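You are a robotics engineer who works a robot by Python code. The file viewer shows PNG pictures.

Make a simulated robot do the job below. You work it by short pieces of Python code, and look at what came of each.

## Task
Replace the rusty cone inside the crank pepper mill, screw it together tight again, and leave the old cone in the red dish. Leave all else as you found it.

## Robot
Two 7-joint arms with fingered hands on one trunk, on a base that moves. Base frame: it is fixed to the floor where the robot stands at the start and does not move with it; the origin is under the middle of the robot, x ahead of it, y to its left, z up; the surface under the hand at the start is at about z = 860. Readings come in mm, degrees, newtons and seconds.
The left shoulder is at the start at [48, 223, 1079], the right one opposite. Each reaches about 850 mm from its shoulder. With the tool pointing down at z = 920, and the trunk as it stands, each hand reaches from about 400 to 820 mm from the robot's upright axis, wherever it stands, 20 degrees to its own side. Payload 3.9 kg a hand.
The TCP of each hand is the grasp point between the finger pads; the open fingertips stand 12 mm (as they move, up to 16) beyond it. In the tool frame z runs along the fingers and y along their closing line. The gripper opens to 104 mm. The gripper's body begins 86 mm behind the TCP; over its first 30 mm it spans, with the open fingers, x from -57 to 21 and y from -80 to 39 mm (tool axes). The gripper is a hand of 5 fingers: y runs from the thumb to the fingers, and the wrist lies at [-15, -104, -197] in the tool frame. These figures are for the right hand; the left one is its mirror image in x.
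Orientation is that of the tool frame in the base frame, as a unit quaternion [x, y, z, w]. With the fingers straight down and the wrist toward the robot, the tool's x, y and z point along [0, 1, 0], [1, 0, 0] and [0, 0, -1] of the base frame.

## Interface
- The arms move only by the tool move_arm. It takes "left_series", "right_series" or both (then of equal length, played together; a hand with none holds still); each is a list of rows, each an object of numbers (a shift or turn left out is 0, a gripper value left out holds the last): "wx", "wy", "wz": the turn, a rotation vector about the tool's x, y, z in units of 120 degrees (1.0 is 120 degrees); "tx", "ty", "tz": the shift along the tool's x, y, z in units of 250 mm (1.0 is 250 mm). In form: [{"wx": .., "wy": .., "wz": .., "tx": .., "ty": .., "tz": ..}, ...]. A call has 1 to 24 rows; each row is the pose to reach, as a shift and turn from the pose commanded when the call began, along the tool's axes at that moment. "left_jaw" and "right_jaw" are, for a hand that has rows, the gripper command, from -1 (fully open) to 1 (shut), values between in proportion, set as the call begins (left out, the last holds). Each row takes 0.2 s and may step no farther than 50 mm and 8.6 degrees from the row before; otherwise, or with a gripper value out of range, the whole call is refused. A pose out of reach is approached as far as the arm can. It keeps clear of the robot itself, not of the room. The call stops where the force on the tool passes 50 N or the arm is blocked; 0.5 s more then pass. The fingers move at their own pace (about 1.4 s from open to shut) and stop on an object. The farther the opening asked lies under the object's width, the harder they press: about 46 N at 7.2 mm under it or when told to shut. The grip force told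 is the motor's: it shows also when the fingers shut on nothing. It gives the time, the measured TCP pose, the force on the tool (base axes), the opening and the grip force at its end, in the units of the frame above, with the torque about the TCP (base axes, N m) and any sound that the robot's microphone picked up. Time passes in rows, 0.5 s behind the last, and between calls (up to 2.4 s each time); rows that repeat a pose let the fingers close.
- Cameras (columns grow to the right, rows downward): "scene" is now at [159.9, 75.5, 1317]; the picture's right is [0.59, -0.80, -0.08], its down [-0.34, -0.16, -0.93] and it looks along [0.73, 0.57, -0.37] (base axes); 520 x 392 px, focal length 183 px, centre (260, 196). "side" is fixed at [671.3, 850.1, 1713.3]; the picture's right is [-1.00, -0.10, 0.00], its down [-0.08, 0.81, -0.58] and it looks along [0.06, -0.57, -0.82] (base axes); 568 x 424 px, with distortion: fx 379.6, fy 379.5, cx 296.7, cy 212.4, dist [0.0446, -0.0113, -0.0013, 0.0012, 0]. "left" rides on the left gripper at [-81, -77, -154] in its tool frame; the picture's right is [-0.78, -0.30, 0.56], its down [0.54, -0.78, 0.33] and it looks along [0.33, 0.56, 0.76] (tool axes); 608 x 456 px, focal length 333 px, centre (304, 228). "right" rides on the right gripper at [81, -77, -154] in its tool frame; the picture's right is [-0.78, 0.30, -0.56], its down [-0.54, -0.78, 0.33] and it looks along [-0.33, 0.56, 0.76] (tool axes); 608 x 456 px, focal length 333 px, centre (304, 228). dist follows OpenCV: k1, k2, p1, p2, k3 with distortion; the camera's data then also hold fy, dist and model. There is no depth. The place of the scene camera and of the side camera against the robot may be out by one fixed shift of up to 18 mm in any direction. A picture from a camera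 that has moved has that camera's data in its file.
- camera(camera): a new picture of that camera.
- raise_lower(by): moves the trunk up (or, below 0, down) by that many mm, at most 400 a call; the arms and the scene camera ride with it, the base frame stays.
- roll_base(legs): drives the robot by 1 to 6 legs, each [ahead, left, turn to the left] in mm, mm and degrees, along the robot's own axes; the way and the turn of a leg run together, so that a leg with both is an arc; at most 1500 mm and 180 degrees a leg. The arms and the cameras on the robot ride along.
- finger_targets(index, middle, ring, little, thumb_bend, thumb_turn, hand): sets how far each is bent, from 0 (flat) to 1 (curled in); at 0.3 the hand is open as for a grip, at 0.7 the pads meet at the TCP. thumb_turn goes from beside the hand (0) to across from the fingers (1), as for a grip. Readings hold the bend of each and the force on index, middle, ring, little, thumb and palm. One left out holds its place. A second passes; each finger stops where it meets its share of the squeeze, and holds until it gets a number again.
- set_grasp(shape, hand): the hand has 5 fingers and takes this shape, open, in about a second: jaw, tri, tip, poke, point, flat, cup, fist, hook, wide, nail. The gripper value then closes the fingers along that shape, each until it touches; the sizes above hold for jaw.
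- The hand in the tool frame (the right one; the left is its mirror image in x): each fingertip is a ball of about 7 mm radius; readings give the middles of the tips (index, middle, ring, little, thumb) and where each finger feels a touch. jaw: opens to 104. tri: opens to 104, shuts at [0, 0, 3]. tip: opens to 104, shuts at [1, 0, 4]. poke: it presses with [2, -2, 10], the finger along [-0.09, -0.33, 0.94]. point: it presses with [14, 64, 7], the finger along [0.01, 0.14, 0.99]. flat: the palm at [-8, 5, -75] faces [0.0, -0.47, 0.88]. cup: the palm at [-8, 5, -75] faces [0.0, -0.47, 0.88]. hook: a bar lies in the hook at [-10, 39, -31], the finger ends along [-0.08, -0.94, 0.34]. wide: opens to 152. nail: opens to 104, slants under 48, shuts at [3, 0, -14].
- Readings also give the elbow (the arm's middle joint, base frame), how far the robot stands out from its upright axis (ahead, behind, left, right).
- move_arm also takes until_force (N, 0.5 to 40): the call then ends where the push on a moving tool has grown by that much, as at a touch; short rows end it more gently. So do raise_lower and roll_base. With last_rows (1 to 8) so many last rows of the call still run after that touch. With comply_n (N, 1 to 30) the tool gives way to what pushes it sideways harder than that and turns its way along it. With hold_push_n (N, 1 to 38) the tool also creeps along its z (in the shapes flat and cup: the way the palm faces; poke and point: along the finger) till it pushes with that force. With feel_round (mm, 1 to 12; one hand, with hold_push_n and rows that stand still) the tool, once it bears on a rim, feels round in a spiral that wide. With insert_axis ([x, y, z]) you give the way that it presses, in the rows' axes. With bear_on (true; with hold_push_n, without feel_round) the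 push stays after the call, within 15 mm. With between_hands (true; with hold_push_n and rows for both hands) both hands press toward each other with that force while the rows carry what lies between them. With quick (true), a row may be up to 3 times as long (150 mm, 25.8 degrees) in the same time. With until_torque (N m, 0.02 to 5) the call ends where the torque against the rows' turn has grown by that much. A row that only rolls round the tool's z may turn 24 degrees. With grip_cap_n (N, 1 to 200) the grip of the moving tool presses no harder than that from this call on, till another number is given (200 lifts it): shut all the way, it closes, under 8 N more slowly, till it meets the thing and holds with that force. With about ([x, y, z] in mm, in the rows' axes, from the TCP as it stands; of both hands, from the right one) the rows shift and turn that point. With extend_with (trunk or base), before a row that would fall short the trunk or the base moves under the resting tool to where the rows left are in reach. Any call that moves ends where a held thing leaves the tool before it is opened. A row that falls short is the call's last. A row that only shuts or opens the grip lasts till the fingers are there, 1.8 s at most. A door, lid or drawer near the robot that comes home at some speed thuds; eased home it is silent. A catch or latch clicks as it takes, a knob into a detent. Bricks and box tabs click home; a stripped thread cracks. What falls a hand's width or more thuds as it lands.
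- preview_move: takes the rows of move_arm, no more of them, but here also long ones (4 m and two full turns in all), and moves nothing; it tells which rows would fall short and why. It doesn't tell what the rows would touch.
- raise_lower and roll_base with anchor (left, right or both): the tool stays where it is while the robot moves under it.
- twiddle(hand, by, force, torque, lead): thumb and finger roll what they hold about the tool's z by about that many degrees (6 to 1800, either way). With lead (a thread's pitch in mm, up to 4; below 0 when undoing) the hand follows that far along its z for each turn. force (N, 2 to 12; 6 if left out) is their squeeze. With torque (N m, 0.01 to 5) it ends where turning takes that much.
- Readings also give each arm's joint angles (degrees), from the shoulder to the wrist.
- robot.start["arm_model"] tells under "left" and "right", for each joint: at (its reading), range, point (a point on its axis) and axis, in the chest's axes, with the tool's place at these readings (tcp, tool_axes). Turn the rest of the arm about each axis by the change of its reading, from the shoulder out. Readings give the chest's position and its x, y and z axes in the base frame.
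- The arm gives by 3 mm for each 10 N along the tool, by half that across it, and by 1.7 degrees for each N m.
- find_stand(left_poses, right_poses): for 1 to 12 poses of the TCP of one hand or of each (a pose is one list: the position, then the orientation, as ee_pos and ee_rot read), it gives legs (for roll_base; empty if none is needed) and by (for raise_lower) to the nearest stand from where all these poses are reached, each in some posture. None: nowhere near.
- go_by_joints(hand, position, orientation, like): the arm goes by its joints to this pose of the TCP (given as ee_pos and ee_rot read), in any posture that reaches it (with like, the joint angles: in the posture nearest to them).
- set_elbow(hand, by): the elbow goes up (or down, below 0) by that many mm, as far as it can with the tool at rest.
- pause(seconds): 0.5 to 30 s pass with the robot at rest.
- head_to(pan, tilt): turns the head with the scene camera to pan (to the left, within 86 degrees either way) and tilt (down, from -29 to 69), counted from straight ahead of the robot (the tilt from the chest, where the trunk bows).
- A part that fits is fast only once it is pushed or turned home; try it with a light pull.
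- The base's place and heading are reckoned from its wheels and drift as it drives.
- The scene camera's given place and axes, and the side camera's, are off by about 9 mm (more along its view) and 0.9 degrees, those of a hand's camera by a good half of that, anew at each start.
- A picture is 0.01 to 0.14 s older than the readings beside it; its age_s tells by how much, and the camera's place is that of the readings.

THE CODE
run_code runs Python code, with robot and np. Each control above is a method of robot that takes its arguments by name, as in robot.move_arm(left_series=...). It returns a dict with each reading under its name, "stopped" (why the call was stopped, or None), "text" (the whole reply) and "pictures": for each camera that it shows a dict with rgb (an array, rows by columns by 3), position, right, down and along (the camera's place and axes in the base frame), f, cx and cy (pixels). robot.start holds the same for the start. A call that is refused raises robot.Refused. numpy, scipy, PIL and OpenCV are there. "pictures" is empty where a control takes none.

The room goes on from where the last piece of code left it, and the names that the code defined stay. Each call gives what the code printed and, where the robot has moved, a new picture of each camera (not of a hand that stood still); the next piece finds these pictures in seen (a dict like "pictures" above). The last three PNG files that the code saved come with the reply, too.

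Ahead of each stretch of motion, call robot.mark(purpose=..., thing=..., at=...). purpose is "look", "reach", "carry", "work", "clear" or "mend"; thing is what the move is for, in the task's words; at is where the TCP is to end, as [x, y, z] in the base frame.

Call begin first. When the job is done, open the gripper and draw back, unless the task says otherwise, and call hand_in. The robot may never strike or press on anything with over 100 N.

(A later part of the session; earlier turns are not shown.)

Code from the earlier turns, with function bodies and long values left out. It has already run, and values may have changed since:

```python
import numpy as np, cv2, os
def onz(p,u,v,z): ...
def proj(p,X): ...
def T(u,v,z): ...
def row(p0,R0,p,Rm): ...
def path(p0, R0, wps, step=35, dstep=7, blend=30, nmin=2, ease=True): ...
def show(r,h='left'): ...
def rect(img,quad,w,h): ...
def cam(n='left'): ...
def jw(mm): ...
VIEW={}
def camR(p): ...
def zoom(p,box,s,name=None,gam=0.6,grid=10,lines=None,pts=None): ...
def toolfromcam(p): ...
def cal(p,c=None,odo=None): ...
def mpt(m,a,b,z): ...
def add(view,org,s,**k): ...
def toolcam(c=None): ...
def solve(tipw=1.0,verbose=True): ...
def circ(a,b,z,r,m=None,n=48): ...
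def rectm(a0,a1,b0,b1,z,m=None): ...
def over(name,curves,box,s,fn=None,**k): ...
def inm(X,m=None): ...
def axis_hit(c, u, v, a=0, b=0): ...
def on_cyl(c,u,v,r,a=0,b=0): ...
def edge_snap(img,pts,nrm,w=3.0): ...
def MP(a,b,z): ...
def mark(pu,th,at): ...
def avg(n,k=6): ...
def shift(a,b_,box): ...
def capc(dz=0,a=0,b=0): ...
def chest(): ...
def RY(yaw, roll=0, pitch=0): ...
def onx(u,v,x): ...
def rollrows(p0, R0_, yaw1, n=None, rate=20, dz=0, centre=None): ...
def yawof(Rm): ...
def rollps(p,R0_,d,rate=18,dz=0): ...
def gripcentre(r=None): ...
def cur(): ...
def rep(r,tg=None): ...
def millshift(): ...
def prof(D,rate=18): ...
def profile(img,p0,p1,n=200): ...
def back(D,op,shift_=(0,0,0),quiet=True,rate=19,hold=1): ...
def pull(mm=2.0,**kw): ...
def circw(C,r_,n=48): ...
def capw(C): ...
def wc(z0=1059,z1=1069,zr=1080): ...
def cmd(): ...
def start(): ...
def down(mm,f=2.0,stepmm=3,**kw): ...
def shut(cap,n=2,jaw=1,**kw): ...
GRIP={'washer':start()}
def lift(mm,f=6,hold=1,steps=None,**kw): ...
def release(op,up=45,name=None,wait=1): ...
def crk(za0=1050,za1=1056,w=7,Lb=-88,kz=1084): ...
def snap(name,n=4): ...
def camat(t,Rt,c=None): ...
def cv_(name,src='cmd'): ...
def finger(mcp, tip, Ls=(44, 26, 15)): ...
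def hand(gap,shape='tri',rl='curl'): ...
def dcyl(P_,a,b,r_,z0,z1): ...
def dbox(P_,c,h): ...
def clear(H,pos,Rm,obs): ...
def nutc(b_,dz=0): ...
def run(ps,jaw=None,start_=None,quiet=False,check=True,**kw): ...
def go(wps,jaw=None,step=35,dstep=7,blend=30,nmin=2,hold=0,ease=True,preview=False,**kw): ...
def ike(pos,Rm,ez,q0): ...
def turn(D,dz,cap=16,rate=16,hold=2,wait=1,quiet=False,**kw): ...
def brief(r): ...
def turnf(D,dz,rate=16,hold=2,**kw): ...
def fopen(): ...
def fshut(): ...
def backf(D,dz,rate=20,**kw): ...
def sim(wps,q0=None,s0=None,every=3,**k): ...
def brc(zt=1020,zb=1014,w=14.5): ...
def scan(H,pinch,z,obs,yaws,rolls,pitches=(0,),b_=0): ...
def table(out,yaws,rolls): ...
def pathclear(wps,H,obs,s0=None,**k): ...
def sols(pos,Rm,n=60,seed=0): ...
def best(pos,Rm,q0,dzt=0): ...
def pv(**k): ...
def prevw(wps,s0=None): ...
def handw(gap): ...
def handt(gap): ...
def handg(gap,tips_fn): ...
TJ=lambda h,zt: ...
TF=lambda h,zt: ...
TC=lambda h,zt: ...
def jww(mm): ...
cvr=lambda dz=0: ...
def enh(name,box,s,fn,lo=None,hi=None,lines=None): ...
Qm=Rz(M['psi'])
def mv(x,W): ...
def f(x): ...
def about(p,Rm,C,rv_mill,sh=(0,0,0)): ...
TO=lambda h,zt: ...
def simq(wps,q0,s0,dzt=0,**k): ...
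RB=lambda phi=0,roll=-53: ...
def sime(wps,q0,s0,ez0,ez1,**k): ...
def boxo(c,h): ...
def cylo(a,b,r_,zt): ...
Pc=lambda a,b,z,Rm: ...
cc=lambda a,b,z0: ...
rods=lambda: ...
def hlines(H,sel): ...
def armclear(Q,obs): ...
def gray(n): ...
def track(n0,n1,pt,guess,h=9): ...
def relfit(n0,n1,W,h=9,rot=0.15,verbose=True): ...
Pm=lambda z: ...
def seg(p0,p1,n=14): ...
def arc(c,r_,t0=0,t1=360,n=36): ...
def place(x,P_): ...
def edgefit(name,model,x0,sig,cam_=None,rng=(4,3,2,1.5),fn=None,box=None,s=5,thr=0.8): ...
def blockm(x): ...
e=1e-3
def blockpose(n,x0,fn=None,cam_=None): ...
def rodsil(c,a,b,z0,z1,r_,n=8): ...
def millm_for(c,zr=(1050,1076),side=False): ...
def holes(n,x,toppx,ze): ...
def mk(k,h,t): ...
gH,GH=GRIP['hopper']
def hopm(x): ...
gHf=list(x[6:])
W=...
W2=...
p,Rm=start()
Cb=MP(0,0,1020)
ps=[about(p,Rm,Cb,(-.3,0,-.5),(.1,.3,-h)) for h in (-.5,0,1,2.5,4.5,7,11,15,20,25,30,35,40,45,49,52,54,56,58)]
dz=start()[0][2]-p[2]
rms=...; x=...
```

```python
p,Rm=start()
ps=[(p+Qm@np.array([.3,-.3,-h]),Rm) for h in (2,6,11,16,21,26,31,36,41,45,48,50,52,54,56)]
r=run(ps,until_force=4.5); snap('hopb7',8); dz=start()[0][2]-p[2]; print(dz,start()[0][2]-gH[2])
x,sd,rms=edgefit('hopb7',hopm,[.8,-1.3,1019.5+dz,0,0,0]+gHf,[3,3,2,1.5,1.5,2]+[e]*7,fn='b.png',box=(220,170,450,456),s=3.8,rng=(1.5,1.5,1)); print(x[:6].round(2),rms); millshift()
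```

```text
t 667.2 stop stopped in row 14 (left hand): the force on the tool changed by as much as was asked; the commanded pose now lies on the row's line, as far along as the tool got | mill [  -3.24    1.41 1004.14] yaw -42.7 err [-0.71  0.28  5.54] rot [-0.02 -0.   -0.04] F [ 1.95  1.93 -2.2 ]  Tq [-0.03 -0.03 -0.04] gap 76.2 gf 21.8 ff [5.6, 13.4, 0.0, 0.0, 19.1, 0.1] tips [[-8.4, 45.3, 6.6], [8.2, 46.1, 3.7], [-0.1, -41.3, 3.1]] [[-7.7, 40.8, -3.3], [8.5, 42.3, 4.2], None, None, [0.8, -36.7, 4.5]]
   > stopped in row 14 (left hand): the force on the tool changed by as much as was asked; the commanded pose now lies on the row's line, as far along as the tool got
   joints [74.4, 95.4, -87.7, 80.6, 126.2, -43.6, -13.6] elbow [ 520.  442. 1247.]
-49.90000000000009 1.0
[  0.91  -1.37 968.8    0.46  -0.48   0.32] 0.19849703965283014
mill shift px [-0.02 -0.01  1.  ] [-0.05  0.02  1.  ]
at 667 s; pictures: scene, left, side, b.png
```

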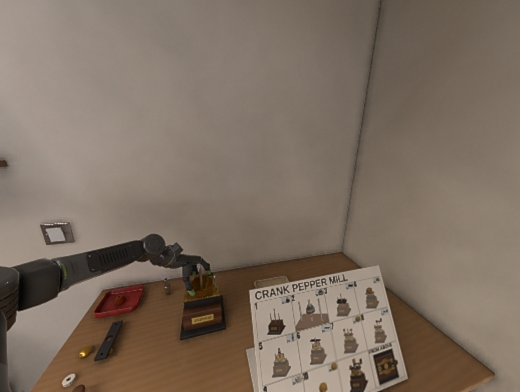

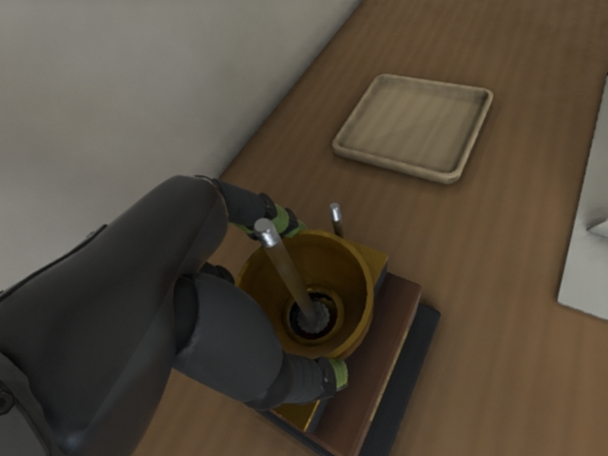

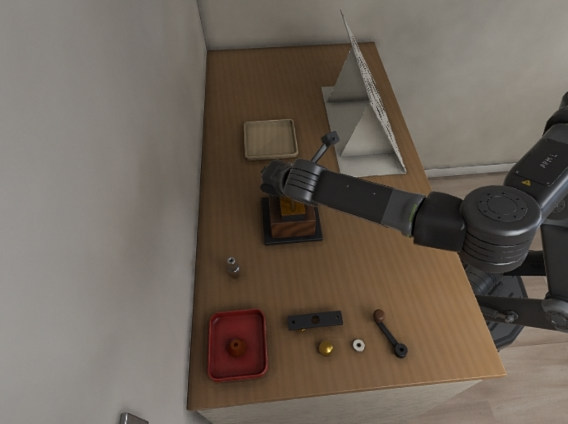

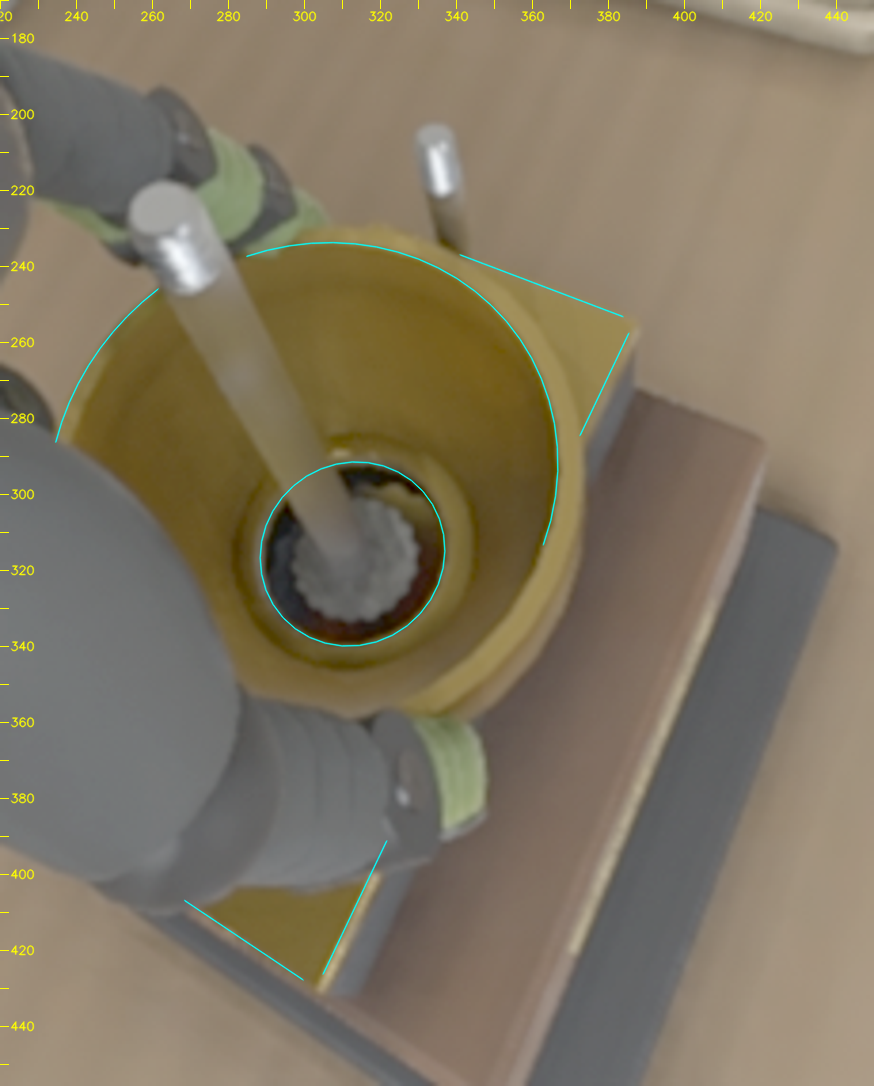

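```python
p,Rm=start(); mark('clear','hopper of the pepper mill',p+[0,0,110])
r=run([(p,Rm)]*2+[(p+[0,0,h],Rm) for h in (4,14,32,56,80,100,110)],jaw=jw(95),quiet=True); snap('hopb8',6)
S0=inm(onz(cv_('sl_parked'),343.8,307.6,937)); print('sleeve',S0)
mark('reach','sleeve of the pepper mill',MP(S0[0],S0[1],924))
wps=[(MP(60,60,1112),RY(-25,14)),(MP(140,140,1060),RY(-3,2)),(MP(150.5,148.5,990),RY(0)),(MP(150.5,148.5,955),RY(0))]
res=pathclear(wps,hand(95),['rod','rodL','rodR','bowl'],blend=30)
Q=simq(wps,r['left_joint angles'],start(),blend=30); print(Q[::3].round(0).astype(int))
if min(x[0][0] for x in res)>15 and Q[:,7].max()<1:
    r=go(wps,jaw=jw(38),blend=30,step=30,hold=2); snap('slb1',8)
    over('slb1',[circ(150.5,148.5,937,9.2),circ(150.5,148.5,937,4.3),circ(150.5,148.5,906.5,12.5),circ(150.5,148.5,861,9.2)],(260,240,420,370),7,'a.png')
```

```text
sleeve [150.55 146.03 937.  ]
min clear ((49.5, 'rod', 'middle'), array([   0.,    4., 1115.]))
[[  79   97  -72   80  113  -61    0    0  516  447 1255  770  285 1291]
 [  78   97  -70   77   96  -59   13    0  515  448 1256  777  301 1297]
 [  75   92  -71   66   79  -58   25    0  532  427 1249  810  307 1267]
 [  68   87  -78   58   75  -48   33    0  548  403 1234  830  304 1186]]
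t 673.5 stop None | mill [150.56 147.25 954.24] yaw -0.3 err [ 0.06 -1.25 -0.76] rot [-0.15 -0.15 -0.29] F [ 0.03 -0.31  0.  ] Fm [0.08 0.23 0.07] Tq [-0.   -0.01 -0.01] gap 36.1 gf 0.1 ff [0.1, 0.1, 0.0, 0.1, 0.0, 0.0] tips [[-9.1, 25.2, 4.8], [7.9, 25.7, 4.5], [-1.0, -26.8, 3.1]] 
   joints [60.3, 85.4, -75.5, 56.8, 76.0, -42.9, 34.5] elbow [ 549.  400. 1225.]
at 674 s; pictures: scene, left, side, a.png
```

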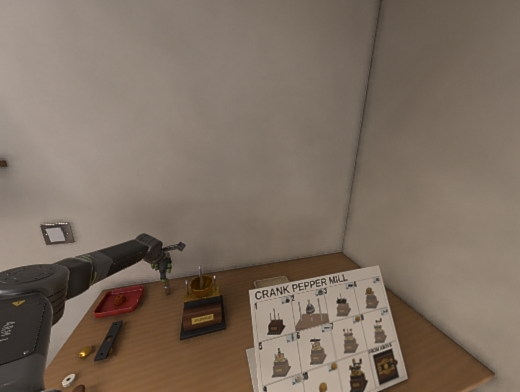

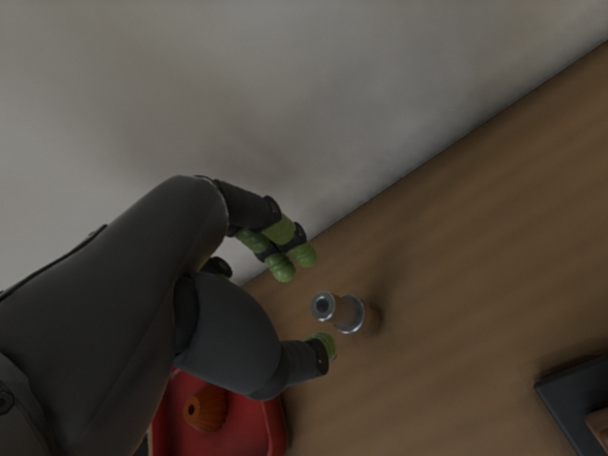

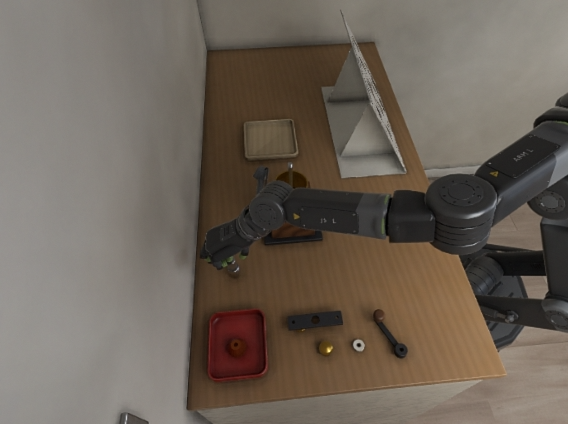

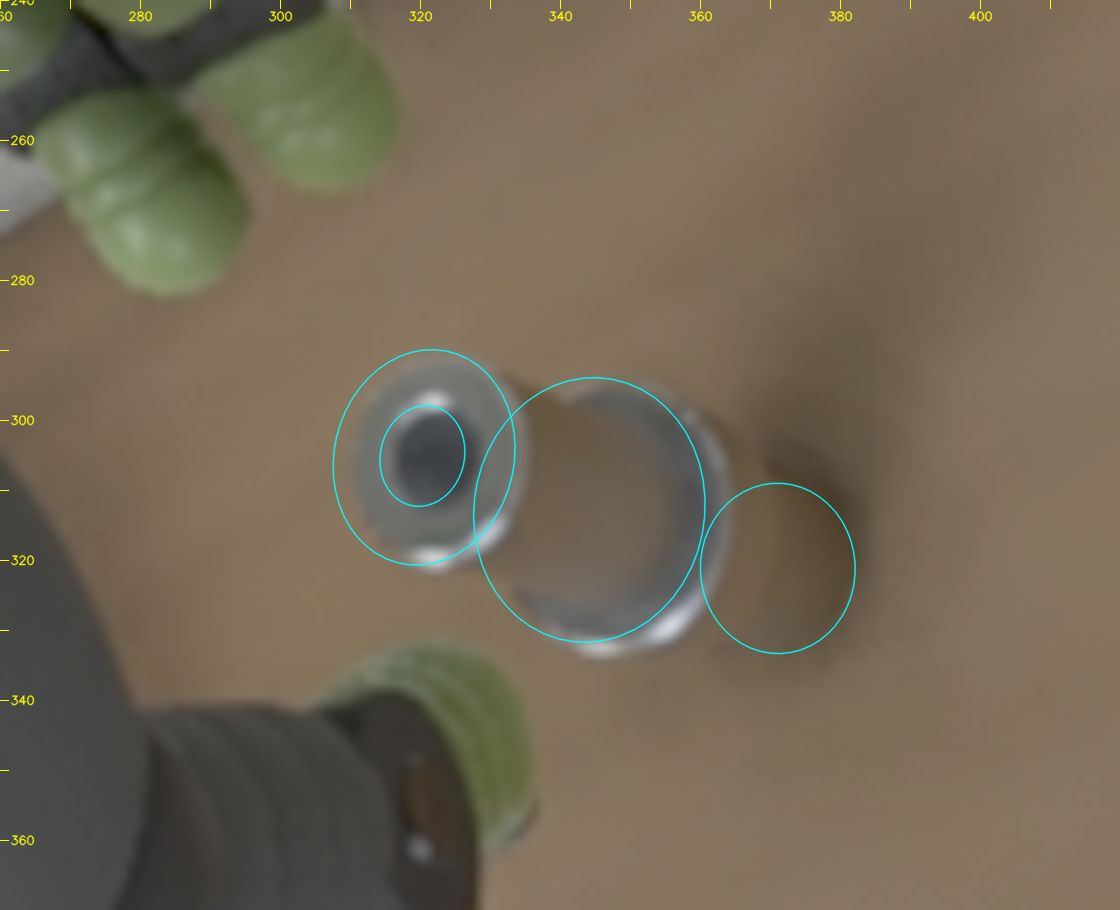

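```python
p,Rm=start(); tg=MP(150.3,147.8,923.7)
r=run([(p+(tg-p)*f_,RY(0)) for f_ in (.15,.3,.45,.6,.75,.9,1,1)],until_force=2.5,jaw=jw(30))
assert not r['stopped']
r=shut(16,n=3); snap('slb2',8)
pS=VIEW['sl5']['cmd'][0]; mark('carry','sleeve of the pepper mill',GRIP['sleeve'][0])
p,Rm=start()
wps=[(p+[0,0,110],RY(0)),(MP(50,60,1168),RY(0)),(pS+[0,0,12],RY(0)),(pS-[0,0,6],RY(0))]
Q=simq(wps,r['left_joint angles'],start(),blend=[40,30,8]); print(Q[::3].round(0).astype(int))
r=go(wps,blend=[40,30,8],step=28,hold=3); snap('slb3',10)
for n,fn in (('sl5','a.png'),('slb3','b.png')): zoom(VIEW[n],(270,265,400,345),9,fn,gam=.5)
```

```text
t 675.4 stop None | mill [150.35 147.27 922.97] yaw -0.3 err [ 0.05 -0.53 -0.73] rot [-0.13 -0.08 -0.31] F [-0.29  0.06 -0.1 ]  Tq [-0.   -0.01 -0.01] gap 30.0 gf 0.0 ff [0.0, 0.1, 0.1, 0.1, 0.0, 0.1] tips [[-9.4, 21.8, 4.6], [9.4, 22.0, 4.1], [0.0, -23.2, 2.6]] 
   joints [56.9, 83.3, -76.9, 54.5, 77.3, -38.5, 35.5] elbow [ 553.  392. 1217.]
t 677.1 stop None | mill [150.26 147.29 923.07] yaw -0.3 F [-0.32  0.89  0.4 ] Fm [0.1  0.01 0.14] Tq [ 0.    0.01 -0.01] gap 9.9 gf 11.3 ff [5.3, 5.2, 0.0, 0.0, 10.2, 0.1] tips [[-10.1, 9.2, 3.6], [7.6, 12.3, 3.5], [0.2, -13.3, 1.8]] [[-6.7, 7.0, 3.8], [5.9, 8.3, 2.7], None, None, [-0.1, -7.9, 2.8]]
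[[  58   84  -76   54   77  -40   34    0  553  392 1220  830  303 1135]
 [  67   88  -70   61   72  -54   32    0  544  409 1239  826  300 1223]
 [  72   92  -63   77   65  -69   41    0  533  426 1251  783  261 1295]
 [  78   90  -57   88   61  -86   47    0  537  420 1252  733  214 1359]
 [  79   87  -57   99   59  -94   59    0  548  402 1248  681  154 1359]]
t 681.0 stop None | mill [  -1.7    -0.19 1154.15] yaw -0.3 err [-1.04 -0.28  1.45] rot [-0.1  -0.11 -0.25] F [ 1.41 -0.1  -0.1 ] Fm [-0.38  0.27 -1.54] Tq [0.   0.01 0.01] gap 9.2 gf 15.7 ff [9.0, 7.4, 0.0, 0.0, 14.3, 0.0] tips [[-9.2, 9.0, 4.0], [7.5, 11.2, 3.0], [0.2, -13.1, 2.3]] [[-7.2, 5.9, 4.2], [4.9, 7.6, 4.2], None, None, [-0.5, -8.0, 3.2]]
   joints [73.6, 87.1, -53.0, 100.6, 59.3, -93.0, 60.0] elbow [ 547.  408. 1250.]
at 681 s; pictures: scene, left, side, a.png, b.png
```

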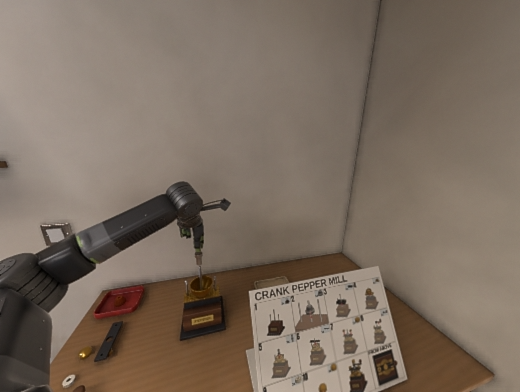

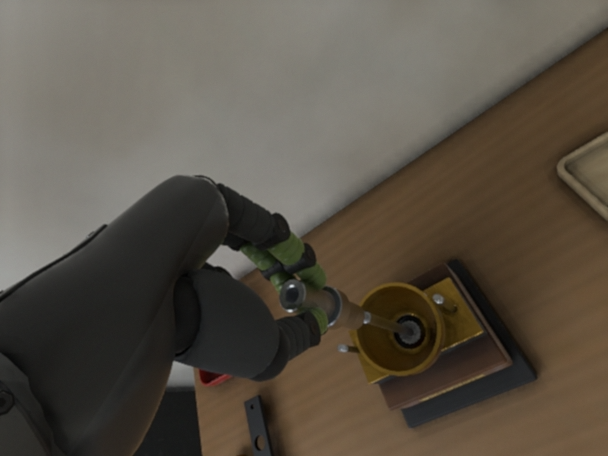

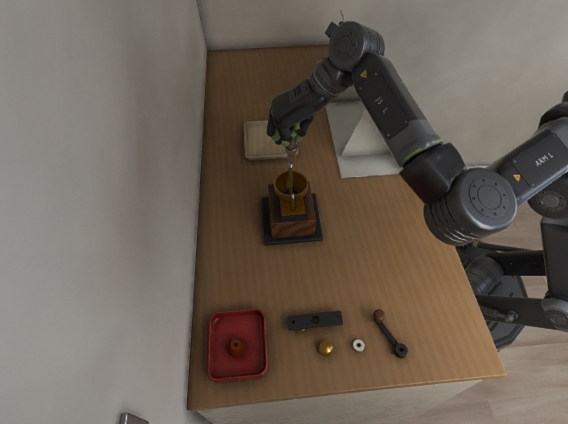

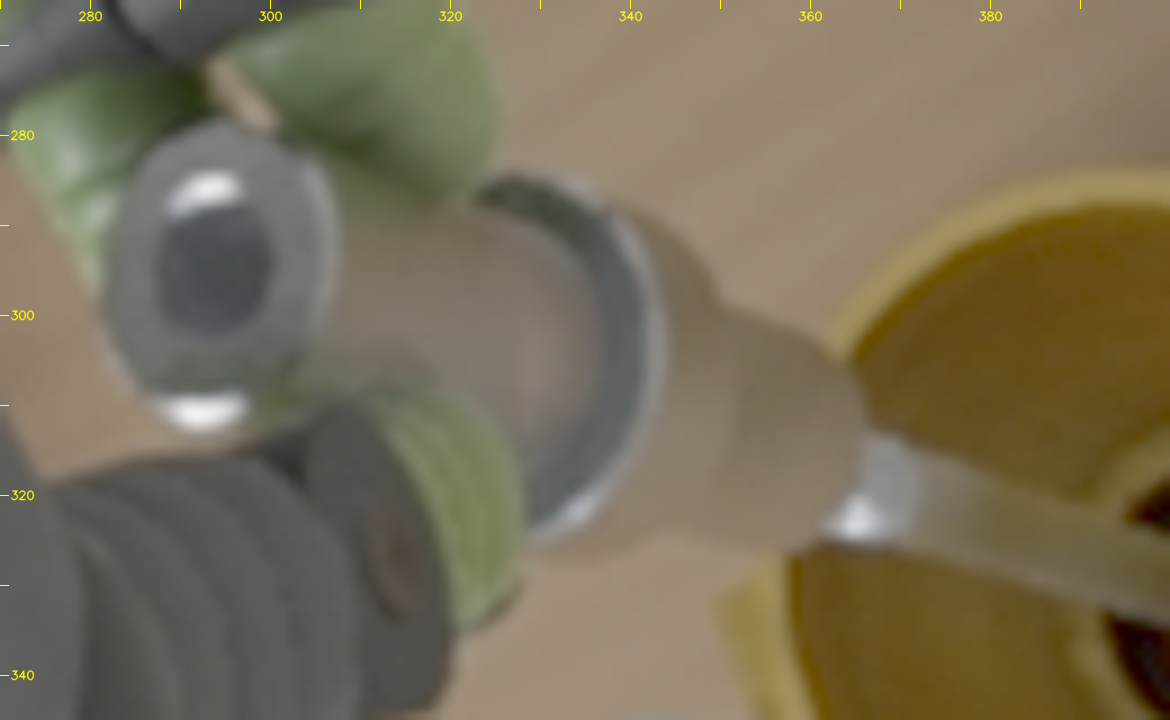

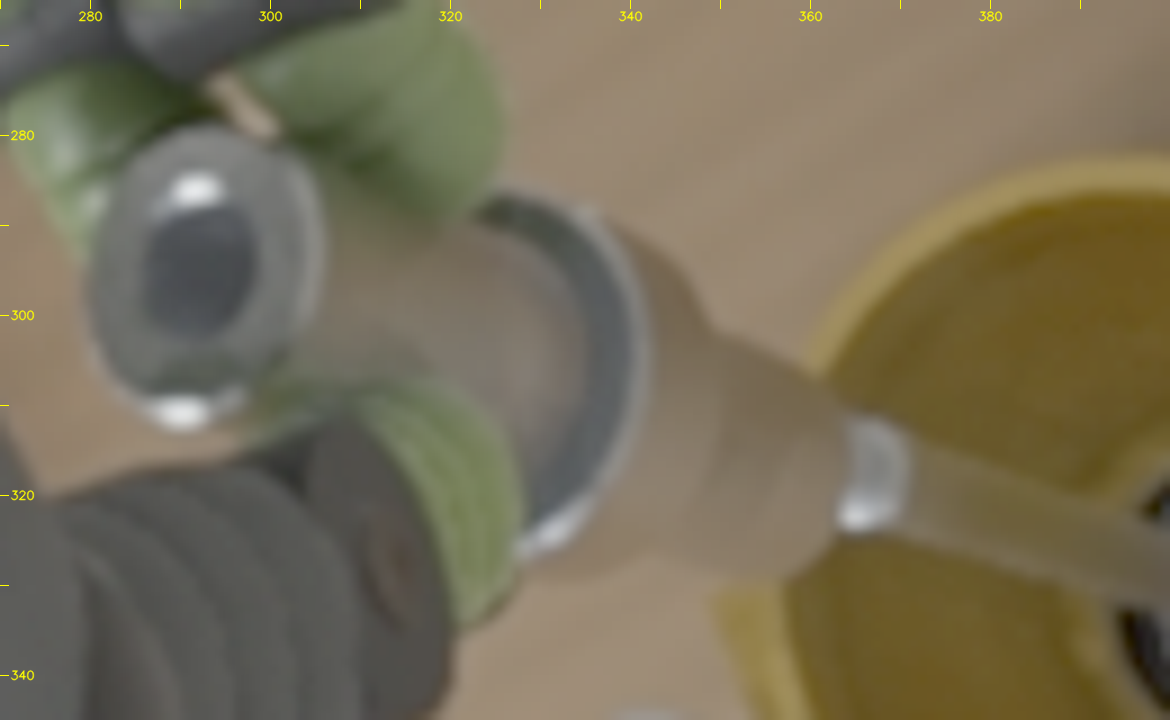

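```python
def slm_for(c):
    o=inm(c['position']); az=np.degrees(np.arctan2(-o[1],-o[0]))   # far side azimuth
    def m(x):
        r1,rh,rc,zc,zc2,L_=x[6:12]; t=np.radians(az+90); nn=np.array([np.cos(t),np.sin(t),0])
        return [arc((0,0,L_),r1,az-100,az+100,16),arc((0,0,L_),rh,0,360,20),arc((0,0,zc),rc,az+110,az+250,16),arc((0,0,0),r1+.2,az+100,az+260,18),arc((0,0,zc2),rc,az+95,az+135,6),arc((0,0,zc2),rc,az-135,az-95,6),seg(nn*(r1+.2)+[0,0,2],nn*(r1+.2)+[0,0,14],6),seg(-nn*(r1+.2)+[0,0,2],-nn*(r1+.2)+[0,0,14],6)]
    return m
c=cv_('sl5'); x,sd,rms=edgefit('sl5',slm_for(c),[0,-1,1095.5,0,0,0,8.5,4,12,44,32,75],[2,2,.5,.5,.5,e,.5,.5,.5,3,3,1.5],fn='a.png',box=(270,265,400,345),s=9,rng=(2.5,2,1.5,1.2),thr=.5); print(x.round(2),sd.round(2),rms); gS=list(x[6:])
c=cv_('slb3'); x2,sd,rms=edgefit('slb3',slm_for(c),[x[0]-2,x[1]+.5,x[2]-5.3,0,1,0]+gS,[2,2,.7,2,2,e]+[e]*6,fn='b.png',box=(270,265,400,345),s=9,rng=(2.5,2,1.5,1.2),thr=.5); print(x2.round(2),sd.round(2),rms)
W=[MP(0,-47.9,1026),MP(0,47.9,1026),MP(-74,-74,861),MP(-74,74,861),MP(74,-74,866),MP(-28,-60,969),MP(28,-60,969),MP(-55,-62,940),MP(112,-225,877),MP(35,272,881)]
xr=relfit('sl5','slb3',W,h=6,rot=0.3)
for n in ('sl5','slb3'):
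    c=cv_(n); 
    for nm,pt,b in (('R',{'sl5':(438.5,300),'slb3':None}[n],-47.9),):
        if pt: print(inm(onz(c,*pt,1028.5)))
```

```text
[   0.1    -1.39 1095.54    0.17   -0.67   -0.      8.62    4.06   12.59
   44.44   30.76   75.48] [0.19 0.22 0.5  0.31 0.29 0.   0.07 0.07 0.11 0.71 0.69 0.72] 0.2513927597998783
[  -1.53    0.48 1089.88    1.      0.73   -0.      8.62    4.06   12.59
   44.44   30.76   75.48] [0.13 0.14 0.41 0.12 0.12 0.   0.   0.   0.   0.   0.   0.  ] 0.20798877649086261
ncc [np.float32(0.97), np.float32(0.94), np.float32(1.0), np.float32(1.0), np.float32(1.0), np.float32(0.94), np.float32(0.98), np.float32(0.99), np.float32(0.99), np.float32(1.0)]
res [ 0.4  0.1 -0.4  0.2  0.1 -0.1 -0.   0.1  0.   0.2 -0.1 -0.1 -0.3 -0.3
  0.3 -0.1 -0.   0.2  0.  -0.4]
offset of true pose vs cmd (relative to sl5 ) [ 0.1   1.08  1.64  0.11 -0.04 -0.42] sd [0.29 0.28 0.35 0.06 0.07 0.04]
[  -0.1   -48.03 1028.5 ]
at 681 s; pictures: a.png, b.png
```

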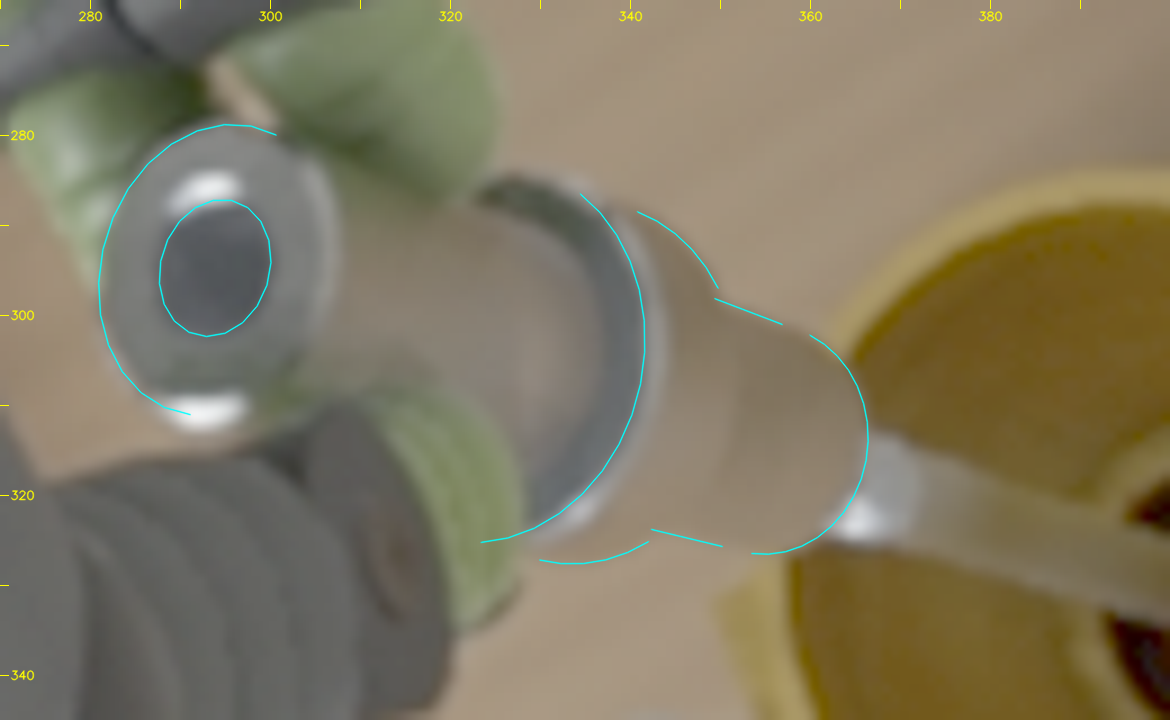

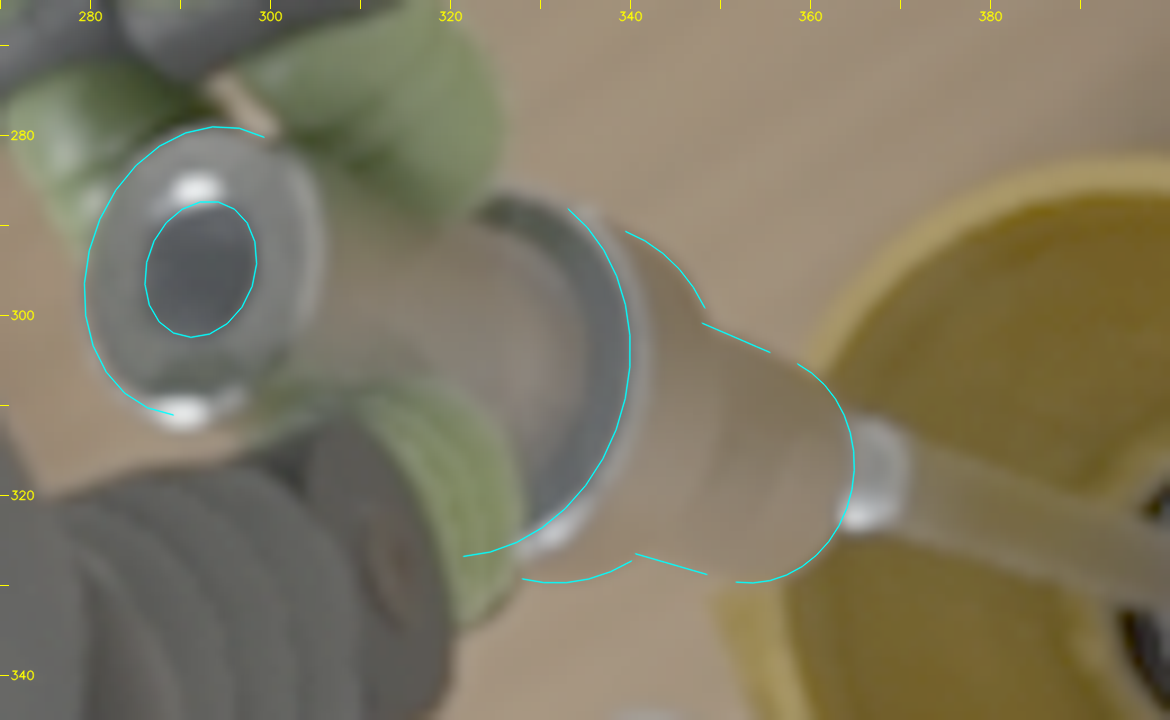

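```python
p,Rm=start(); Cb=MP(-1.4,1.7,1090); mark('work','sleeve of the pepper mill',GRIP['sleeve'][0])
ps=[about(p,Rm,Cb,np.array([-1.0,-1.0,0])*k,(1.0*k,-2.0*k,-h)) for k,h in ((.6,1),(1,3),(1,5),(1,7),(1,9),(1,10.5),(1,12),(1,13.5),(1,15.5),(1,18),(1,21),(1,25),(1,29),(1,34),(1,39),(1,44))]
r=run(ps,until_force=2.5); snap('slb4',10); dz=start()[0][2]-p[2]; print(dz)
c=cv_('slb4'); x3,sd,rms=edgefit('slb4',slm_for(c),[-.5,-1.5,x2[2]+dz,0,-.3,0]+gS,[2,2,.7,2,2,e]+[e]*6,fn='b.png',box=(270,265,400,345),s=9,rng=(2,1.5,1.2),thr=.5); print(x3[:6].round(2),rms)
```

```text
t 683.1 stop stopped in row 8 (left hand): the force on the tool changed by as much as was asked; the commanded pose now lies on the row's line, as far along as the tool got | mill [  -2.86   -1.62 1143.3 ] yaw -0.2 err [-2.05 -0.81 34.58] rot [ 0.17  0.19 -0.18] F [-0.18 -0.37 -1.6 ]  Tq [-0.02  0.01 -0.03] gap 9.3 gf 15.6 ff [9.0, 7.7, 0.0, 0.1, 14.6, 0.0] tips [[-9.2, 9.0, 4.0], [7.5, 11.2, 3.0], [0.2, -13.1, 2.3]] [[-7.5, 5.6, 3.7], [5.0, 7.7, 4.6], None, None, [-0.3, -9.0, 3.5]]
   > stopped in row 8 (left hand): the force on the tool changed by as much as was asked; the commanded pose now lies on the row's line, as far along as the tool got
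   joints [71.9, 88.4, -54.0, 102.1, 59.1, -90.0, 62.2] elbow [ 544.  412. 1251.]
-9.700000000000045
[  -0.77   -1.52 1079.85   -0.06    0.2    -0.  ] 0.20410907446830606
at 683 s; pictures: scene, left, side, b.png
```

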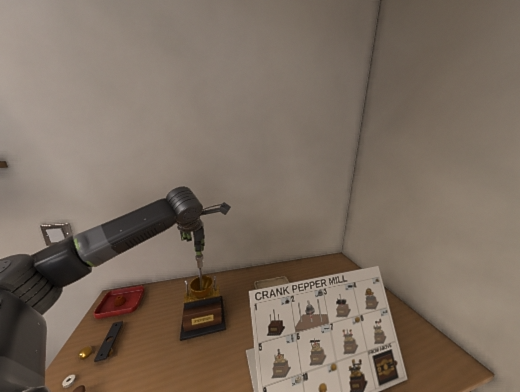

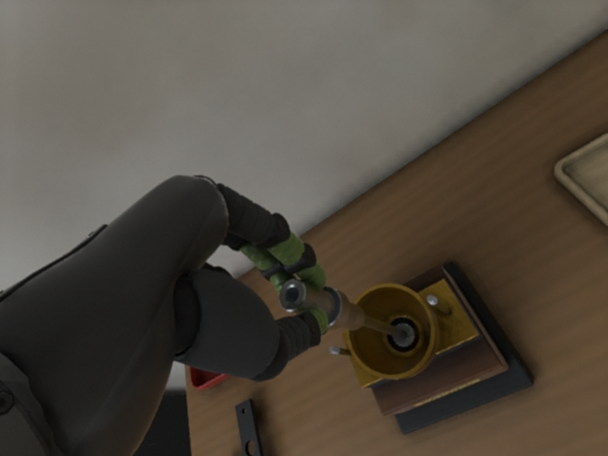

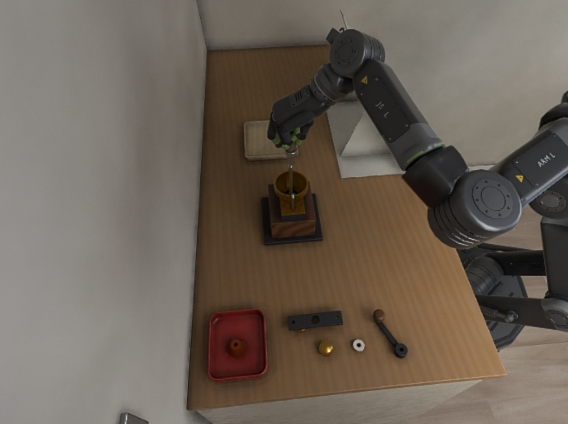

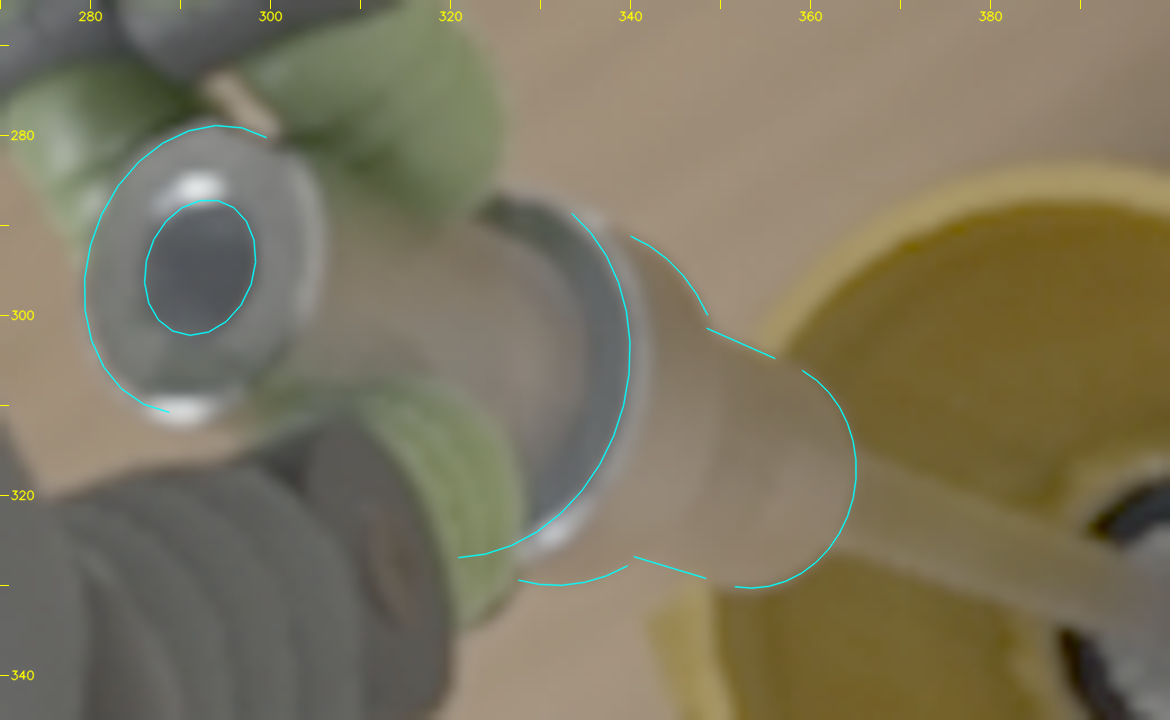

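```python
xr=relfit('sl5','slb4',W,h=6,rot=0.3)
def trueat(n,x,xr):
    t=inm(VIEW[n]['cmd'][0]); return x[:3]+xr[:3]+np.cross(np.radians(xr[3:]),x[:3]-t)
print('foot',trueat('slb4',x3,xr).round(2))
for n in ('sl2','sl3','sl4'):
    print(n,inm(VIEW[n]['cmd'][0]).round(1),VIEW[n]['gap'])
c=cv_('slb4'); zoom(c,(335,295,415,345),14,'a.png',gam=.7,lines=[proj(c,place(np.array([0,0,1000,0,0,0.]),s_)) for s_ in rodsil(c,0,0,970,1078,3.85)])
```

```text
ncc [np.float32(0.98), np.float32(0.93), np.float32(0.99), np.float32(1.0), np.float32(1.0), np.float32(0.93), np.float32(0.98), np.float32(0.98), np.float32(0.99), np.float32(0.99)]
res [ 0.5 -0.  -0.2  0.1  0.3  0.4  0.4 -0.1  0.   0.2 -0.   0.3 -0.1 -0.2
 -0.1 -0.5 -0.2  0.  -0.1 -0.4]
offset of true pose vs cmd (relative to sl5 ) [ 0.08  0.5   0.19  0.32  0.26 -0.44] sd [0.23 0.23 0.31 0.06 0.07 0.05]
foot [  -0.99   -0.67 1080.03]
sl2 [  -0.5   -0.1 1028.7] 35.4
sl3 [  -0.6    0.1 1028.7] 9.8
sl4 [  -0.7    0.1 1158.7] 7.8
at 683 s; pictures: a.png
```

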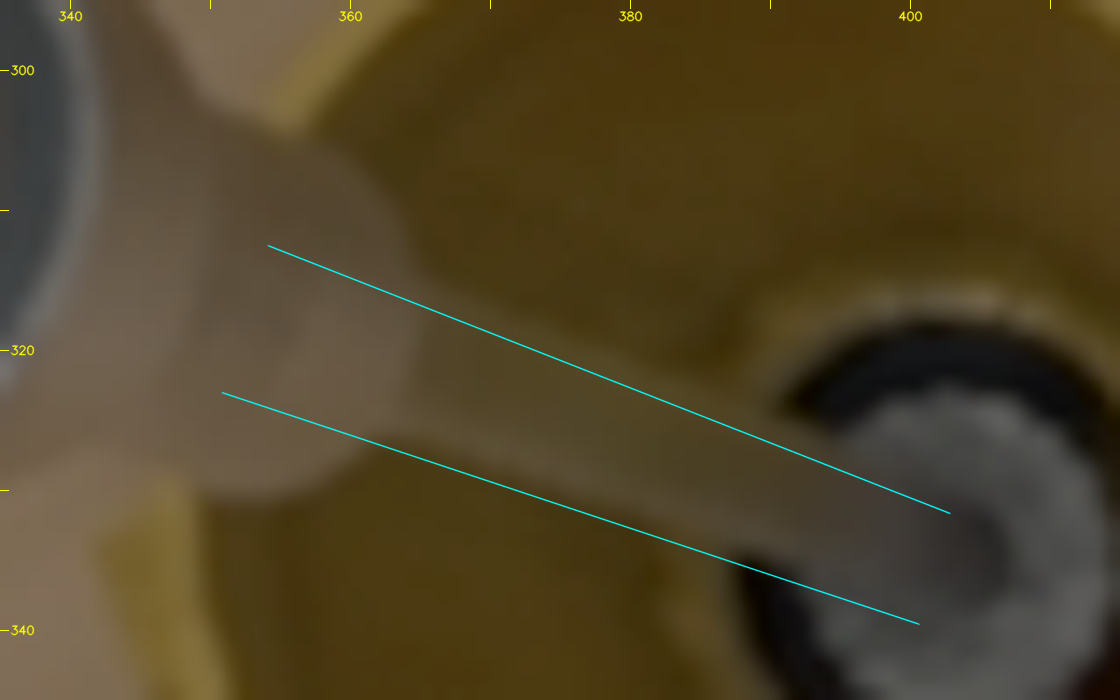

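```python
p,Rm=start(); sh=Qm@np.array([1.3,0.4,0])
r=run([(p+sh-[0,0,h],Rm) for h in (-.5,-.3,.5,1.5,3,5,7.5,10.5,14,18,23,28,33,38)],until_force=3.2); snap('slb5',10); dz=start()[0][2]-p[2]; print(dz)
zoom(VIEW['slb5'],(260,250,420,370),7,'a.png')
```

```text
t 686.3 stop None | mill [   0.83   -0.82 1105.09] yaw -0.2 err [ 0.27 -0.29  0.09] rot [ 0.18  0.16 -0.2 ] F [-0.5 -0.4 -0.9]  Tq [ 0.03 -0.02  0.02] gap 9.3 gf 16.3 ff [8.8, 7.6, 0.0, 0.1, 14.4, 0.1] tips [[-9.2, 9.0, 4.0], [7.5, 11.2, 3.0], [0.2, -13.1, 2.3]] [[-6.3, 4.8, 3.8], [5.3, 7.1, 4.0], None, None, [-1.2, -8.1, 2.3]]
   joints [67.4, 90.3, -57.2, 103.4, 58.2, -83.1, 65.9] elbow [ 537.  420. 1249.]
-38.0
at 686 s; pictures: scene, left, side, a.png
```

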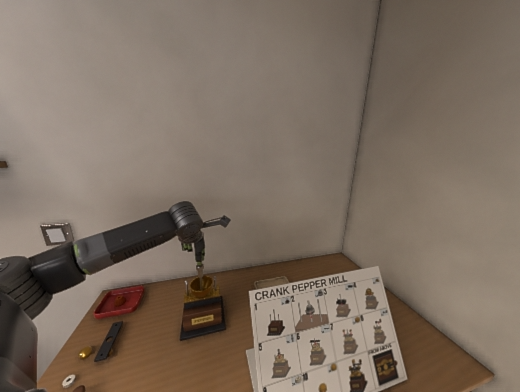

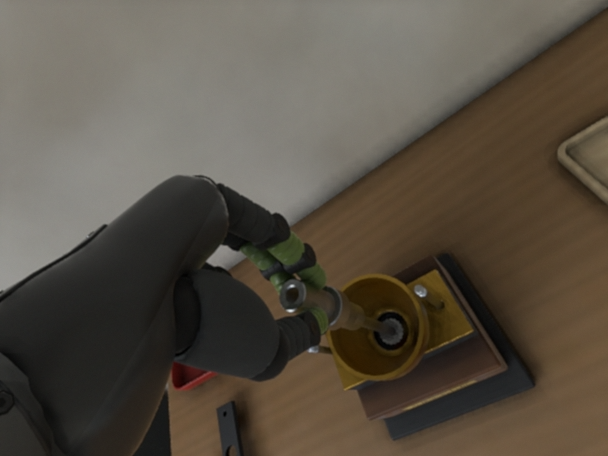

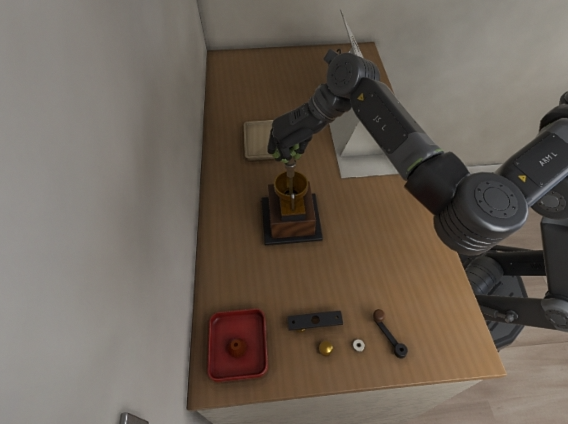

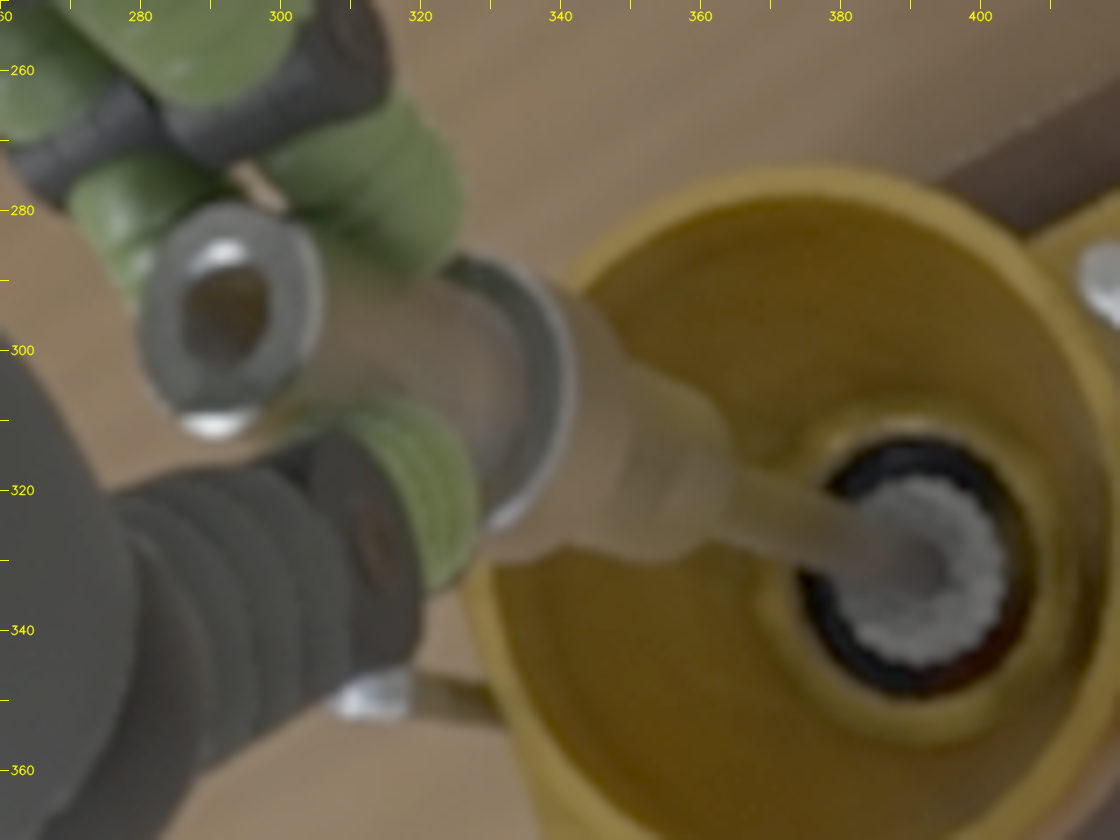

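```python
p,Rm=start(); sh=Qm@np.array([-.2,-.1,0])
hs=list(np.arange(5,71,5))+[73,75,77,79,80.5]
r=run([(p+sh-[0,0,h],Rm) for h in hs],until_force=3.5); snap('slb6',10); print(inm(start()[0]))
for n,fn in (('sl3','a.png'),('slb6','b.png')): zoom(VIEW[n],(230,210,450,400),5,fn,gam=.5)
millshift()
```

```text
t 690.6 stop stopped in row 19 (left hand): the force on the tool changed by as much as was asked; the commanded pose now lies on the row's line, as far along as the tool got | mill [  -1.33   -1.99 1029.5 ] yaw -0.2 err [-1.62 -1.42  5.  ] rot [ 0.02  0.07 -0.23] F [-0.47  0.2   0.4 ]  Tq [-0.01 -0.01 -0.02] gap 8.6 gf 15.6 ff [8.5, 6.8, 0.0, 0.0, 13.6, 0.0] tips [[-8.6, 9.8, 3.9], [9.0, 11.3, 3.0], [-1.1, -13.1, 2.8]] [[-7.1, 6.9, 3.9], [5.6, 8.2, 3.6], None, None, [-0.9, -7.6, 3.0]]
   > stopped in row 19 (left hand): the force on the tool changed by as much as was asked; the commanded pose now lies on the row's line, as far along as the tool got
   joints [59.6, 91.1, -63.4, 104.4, 53.5, -72.0, 74.1] elbow [ 535.  423. 1248.]
[   0.24   -0.47 1029.3 ]
mill shift px [-0.08 -0.03  1.  ] [-0.02 -0.04  1.  ]
at 691 s; pictures: scene, left, side, a.png, b.png
```

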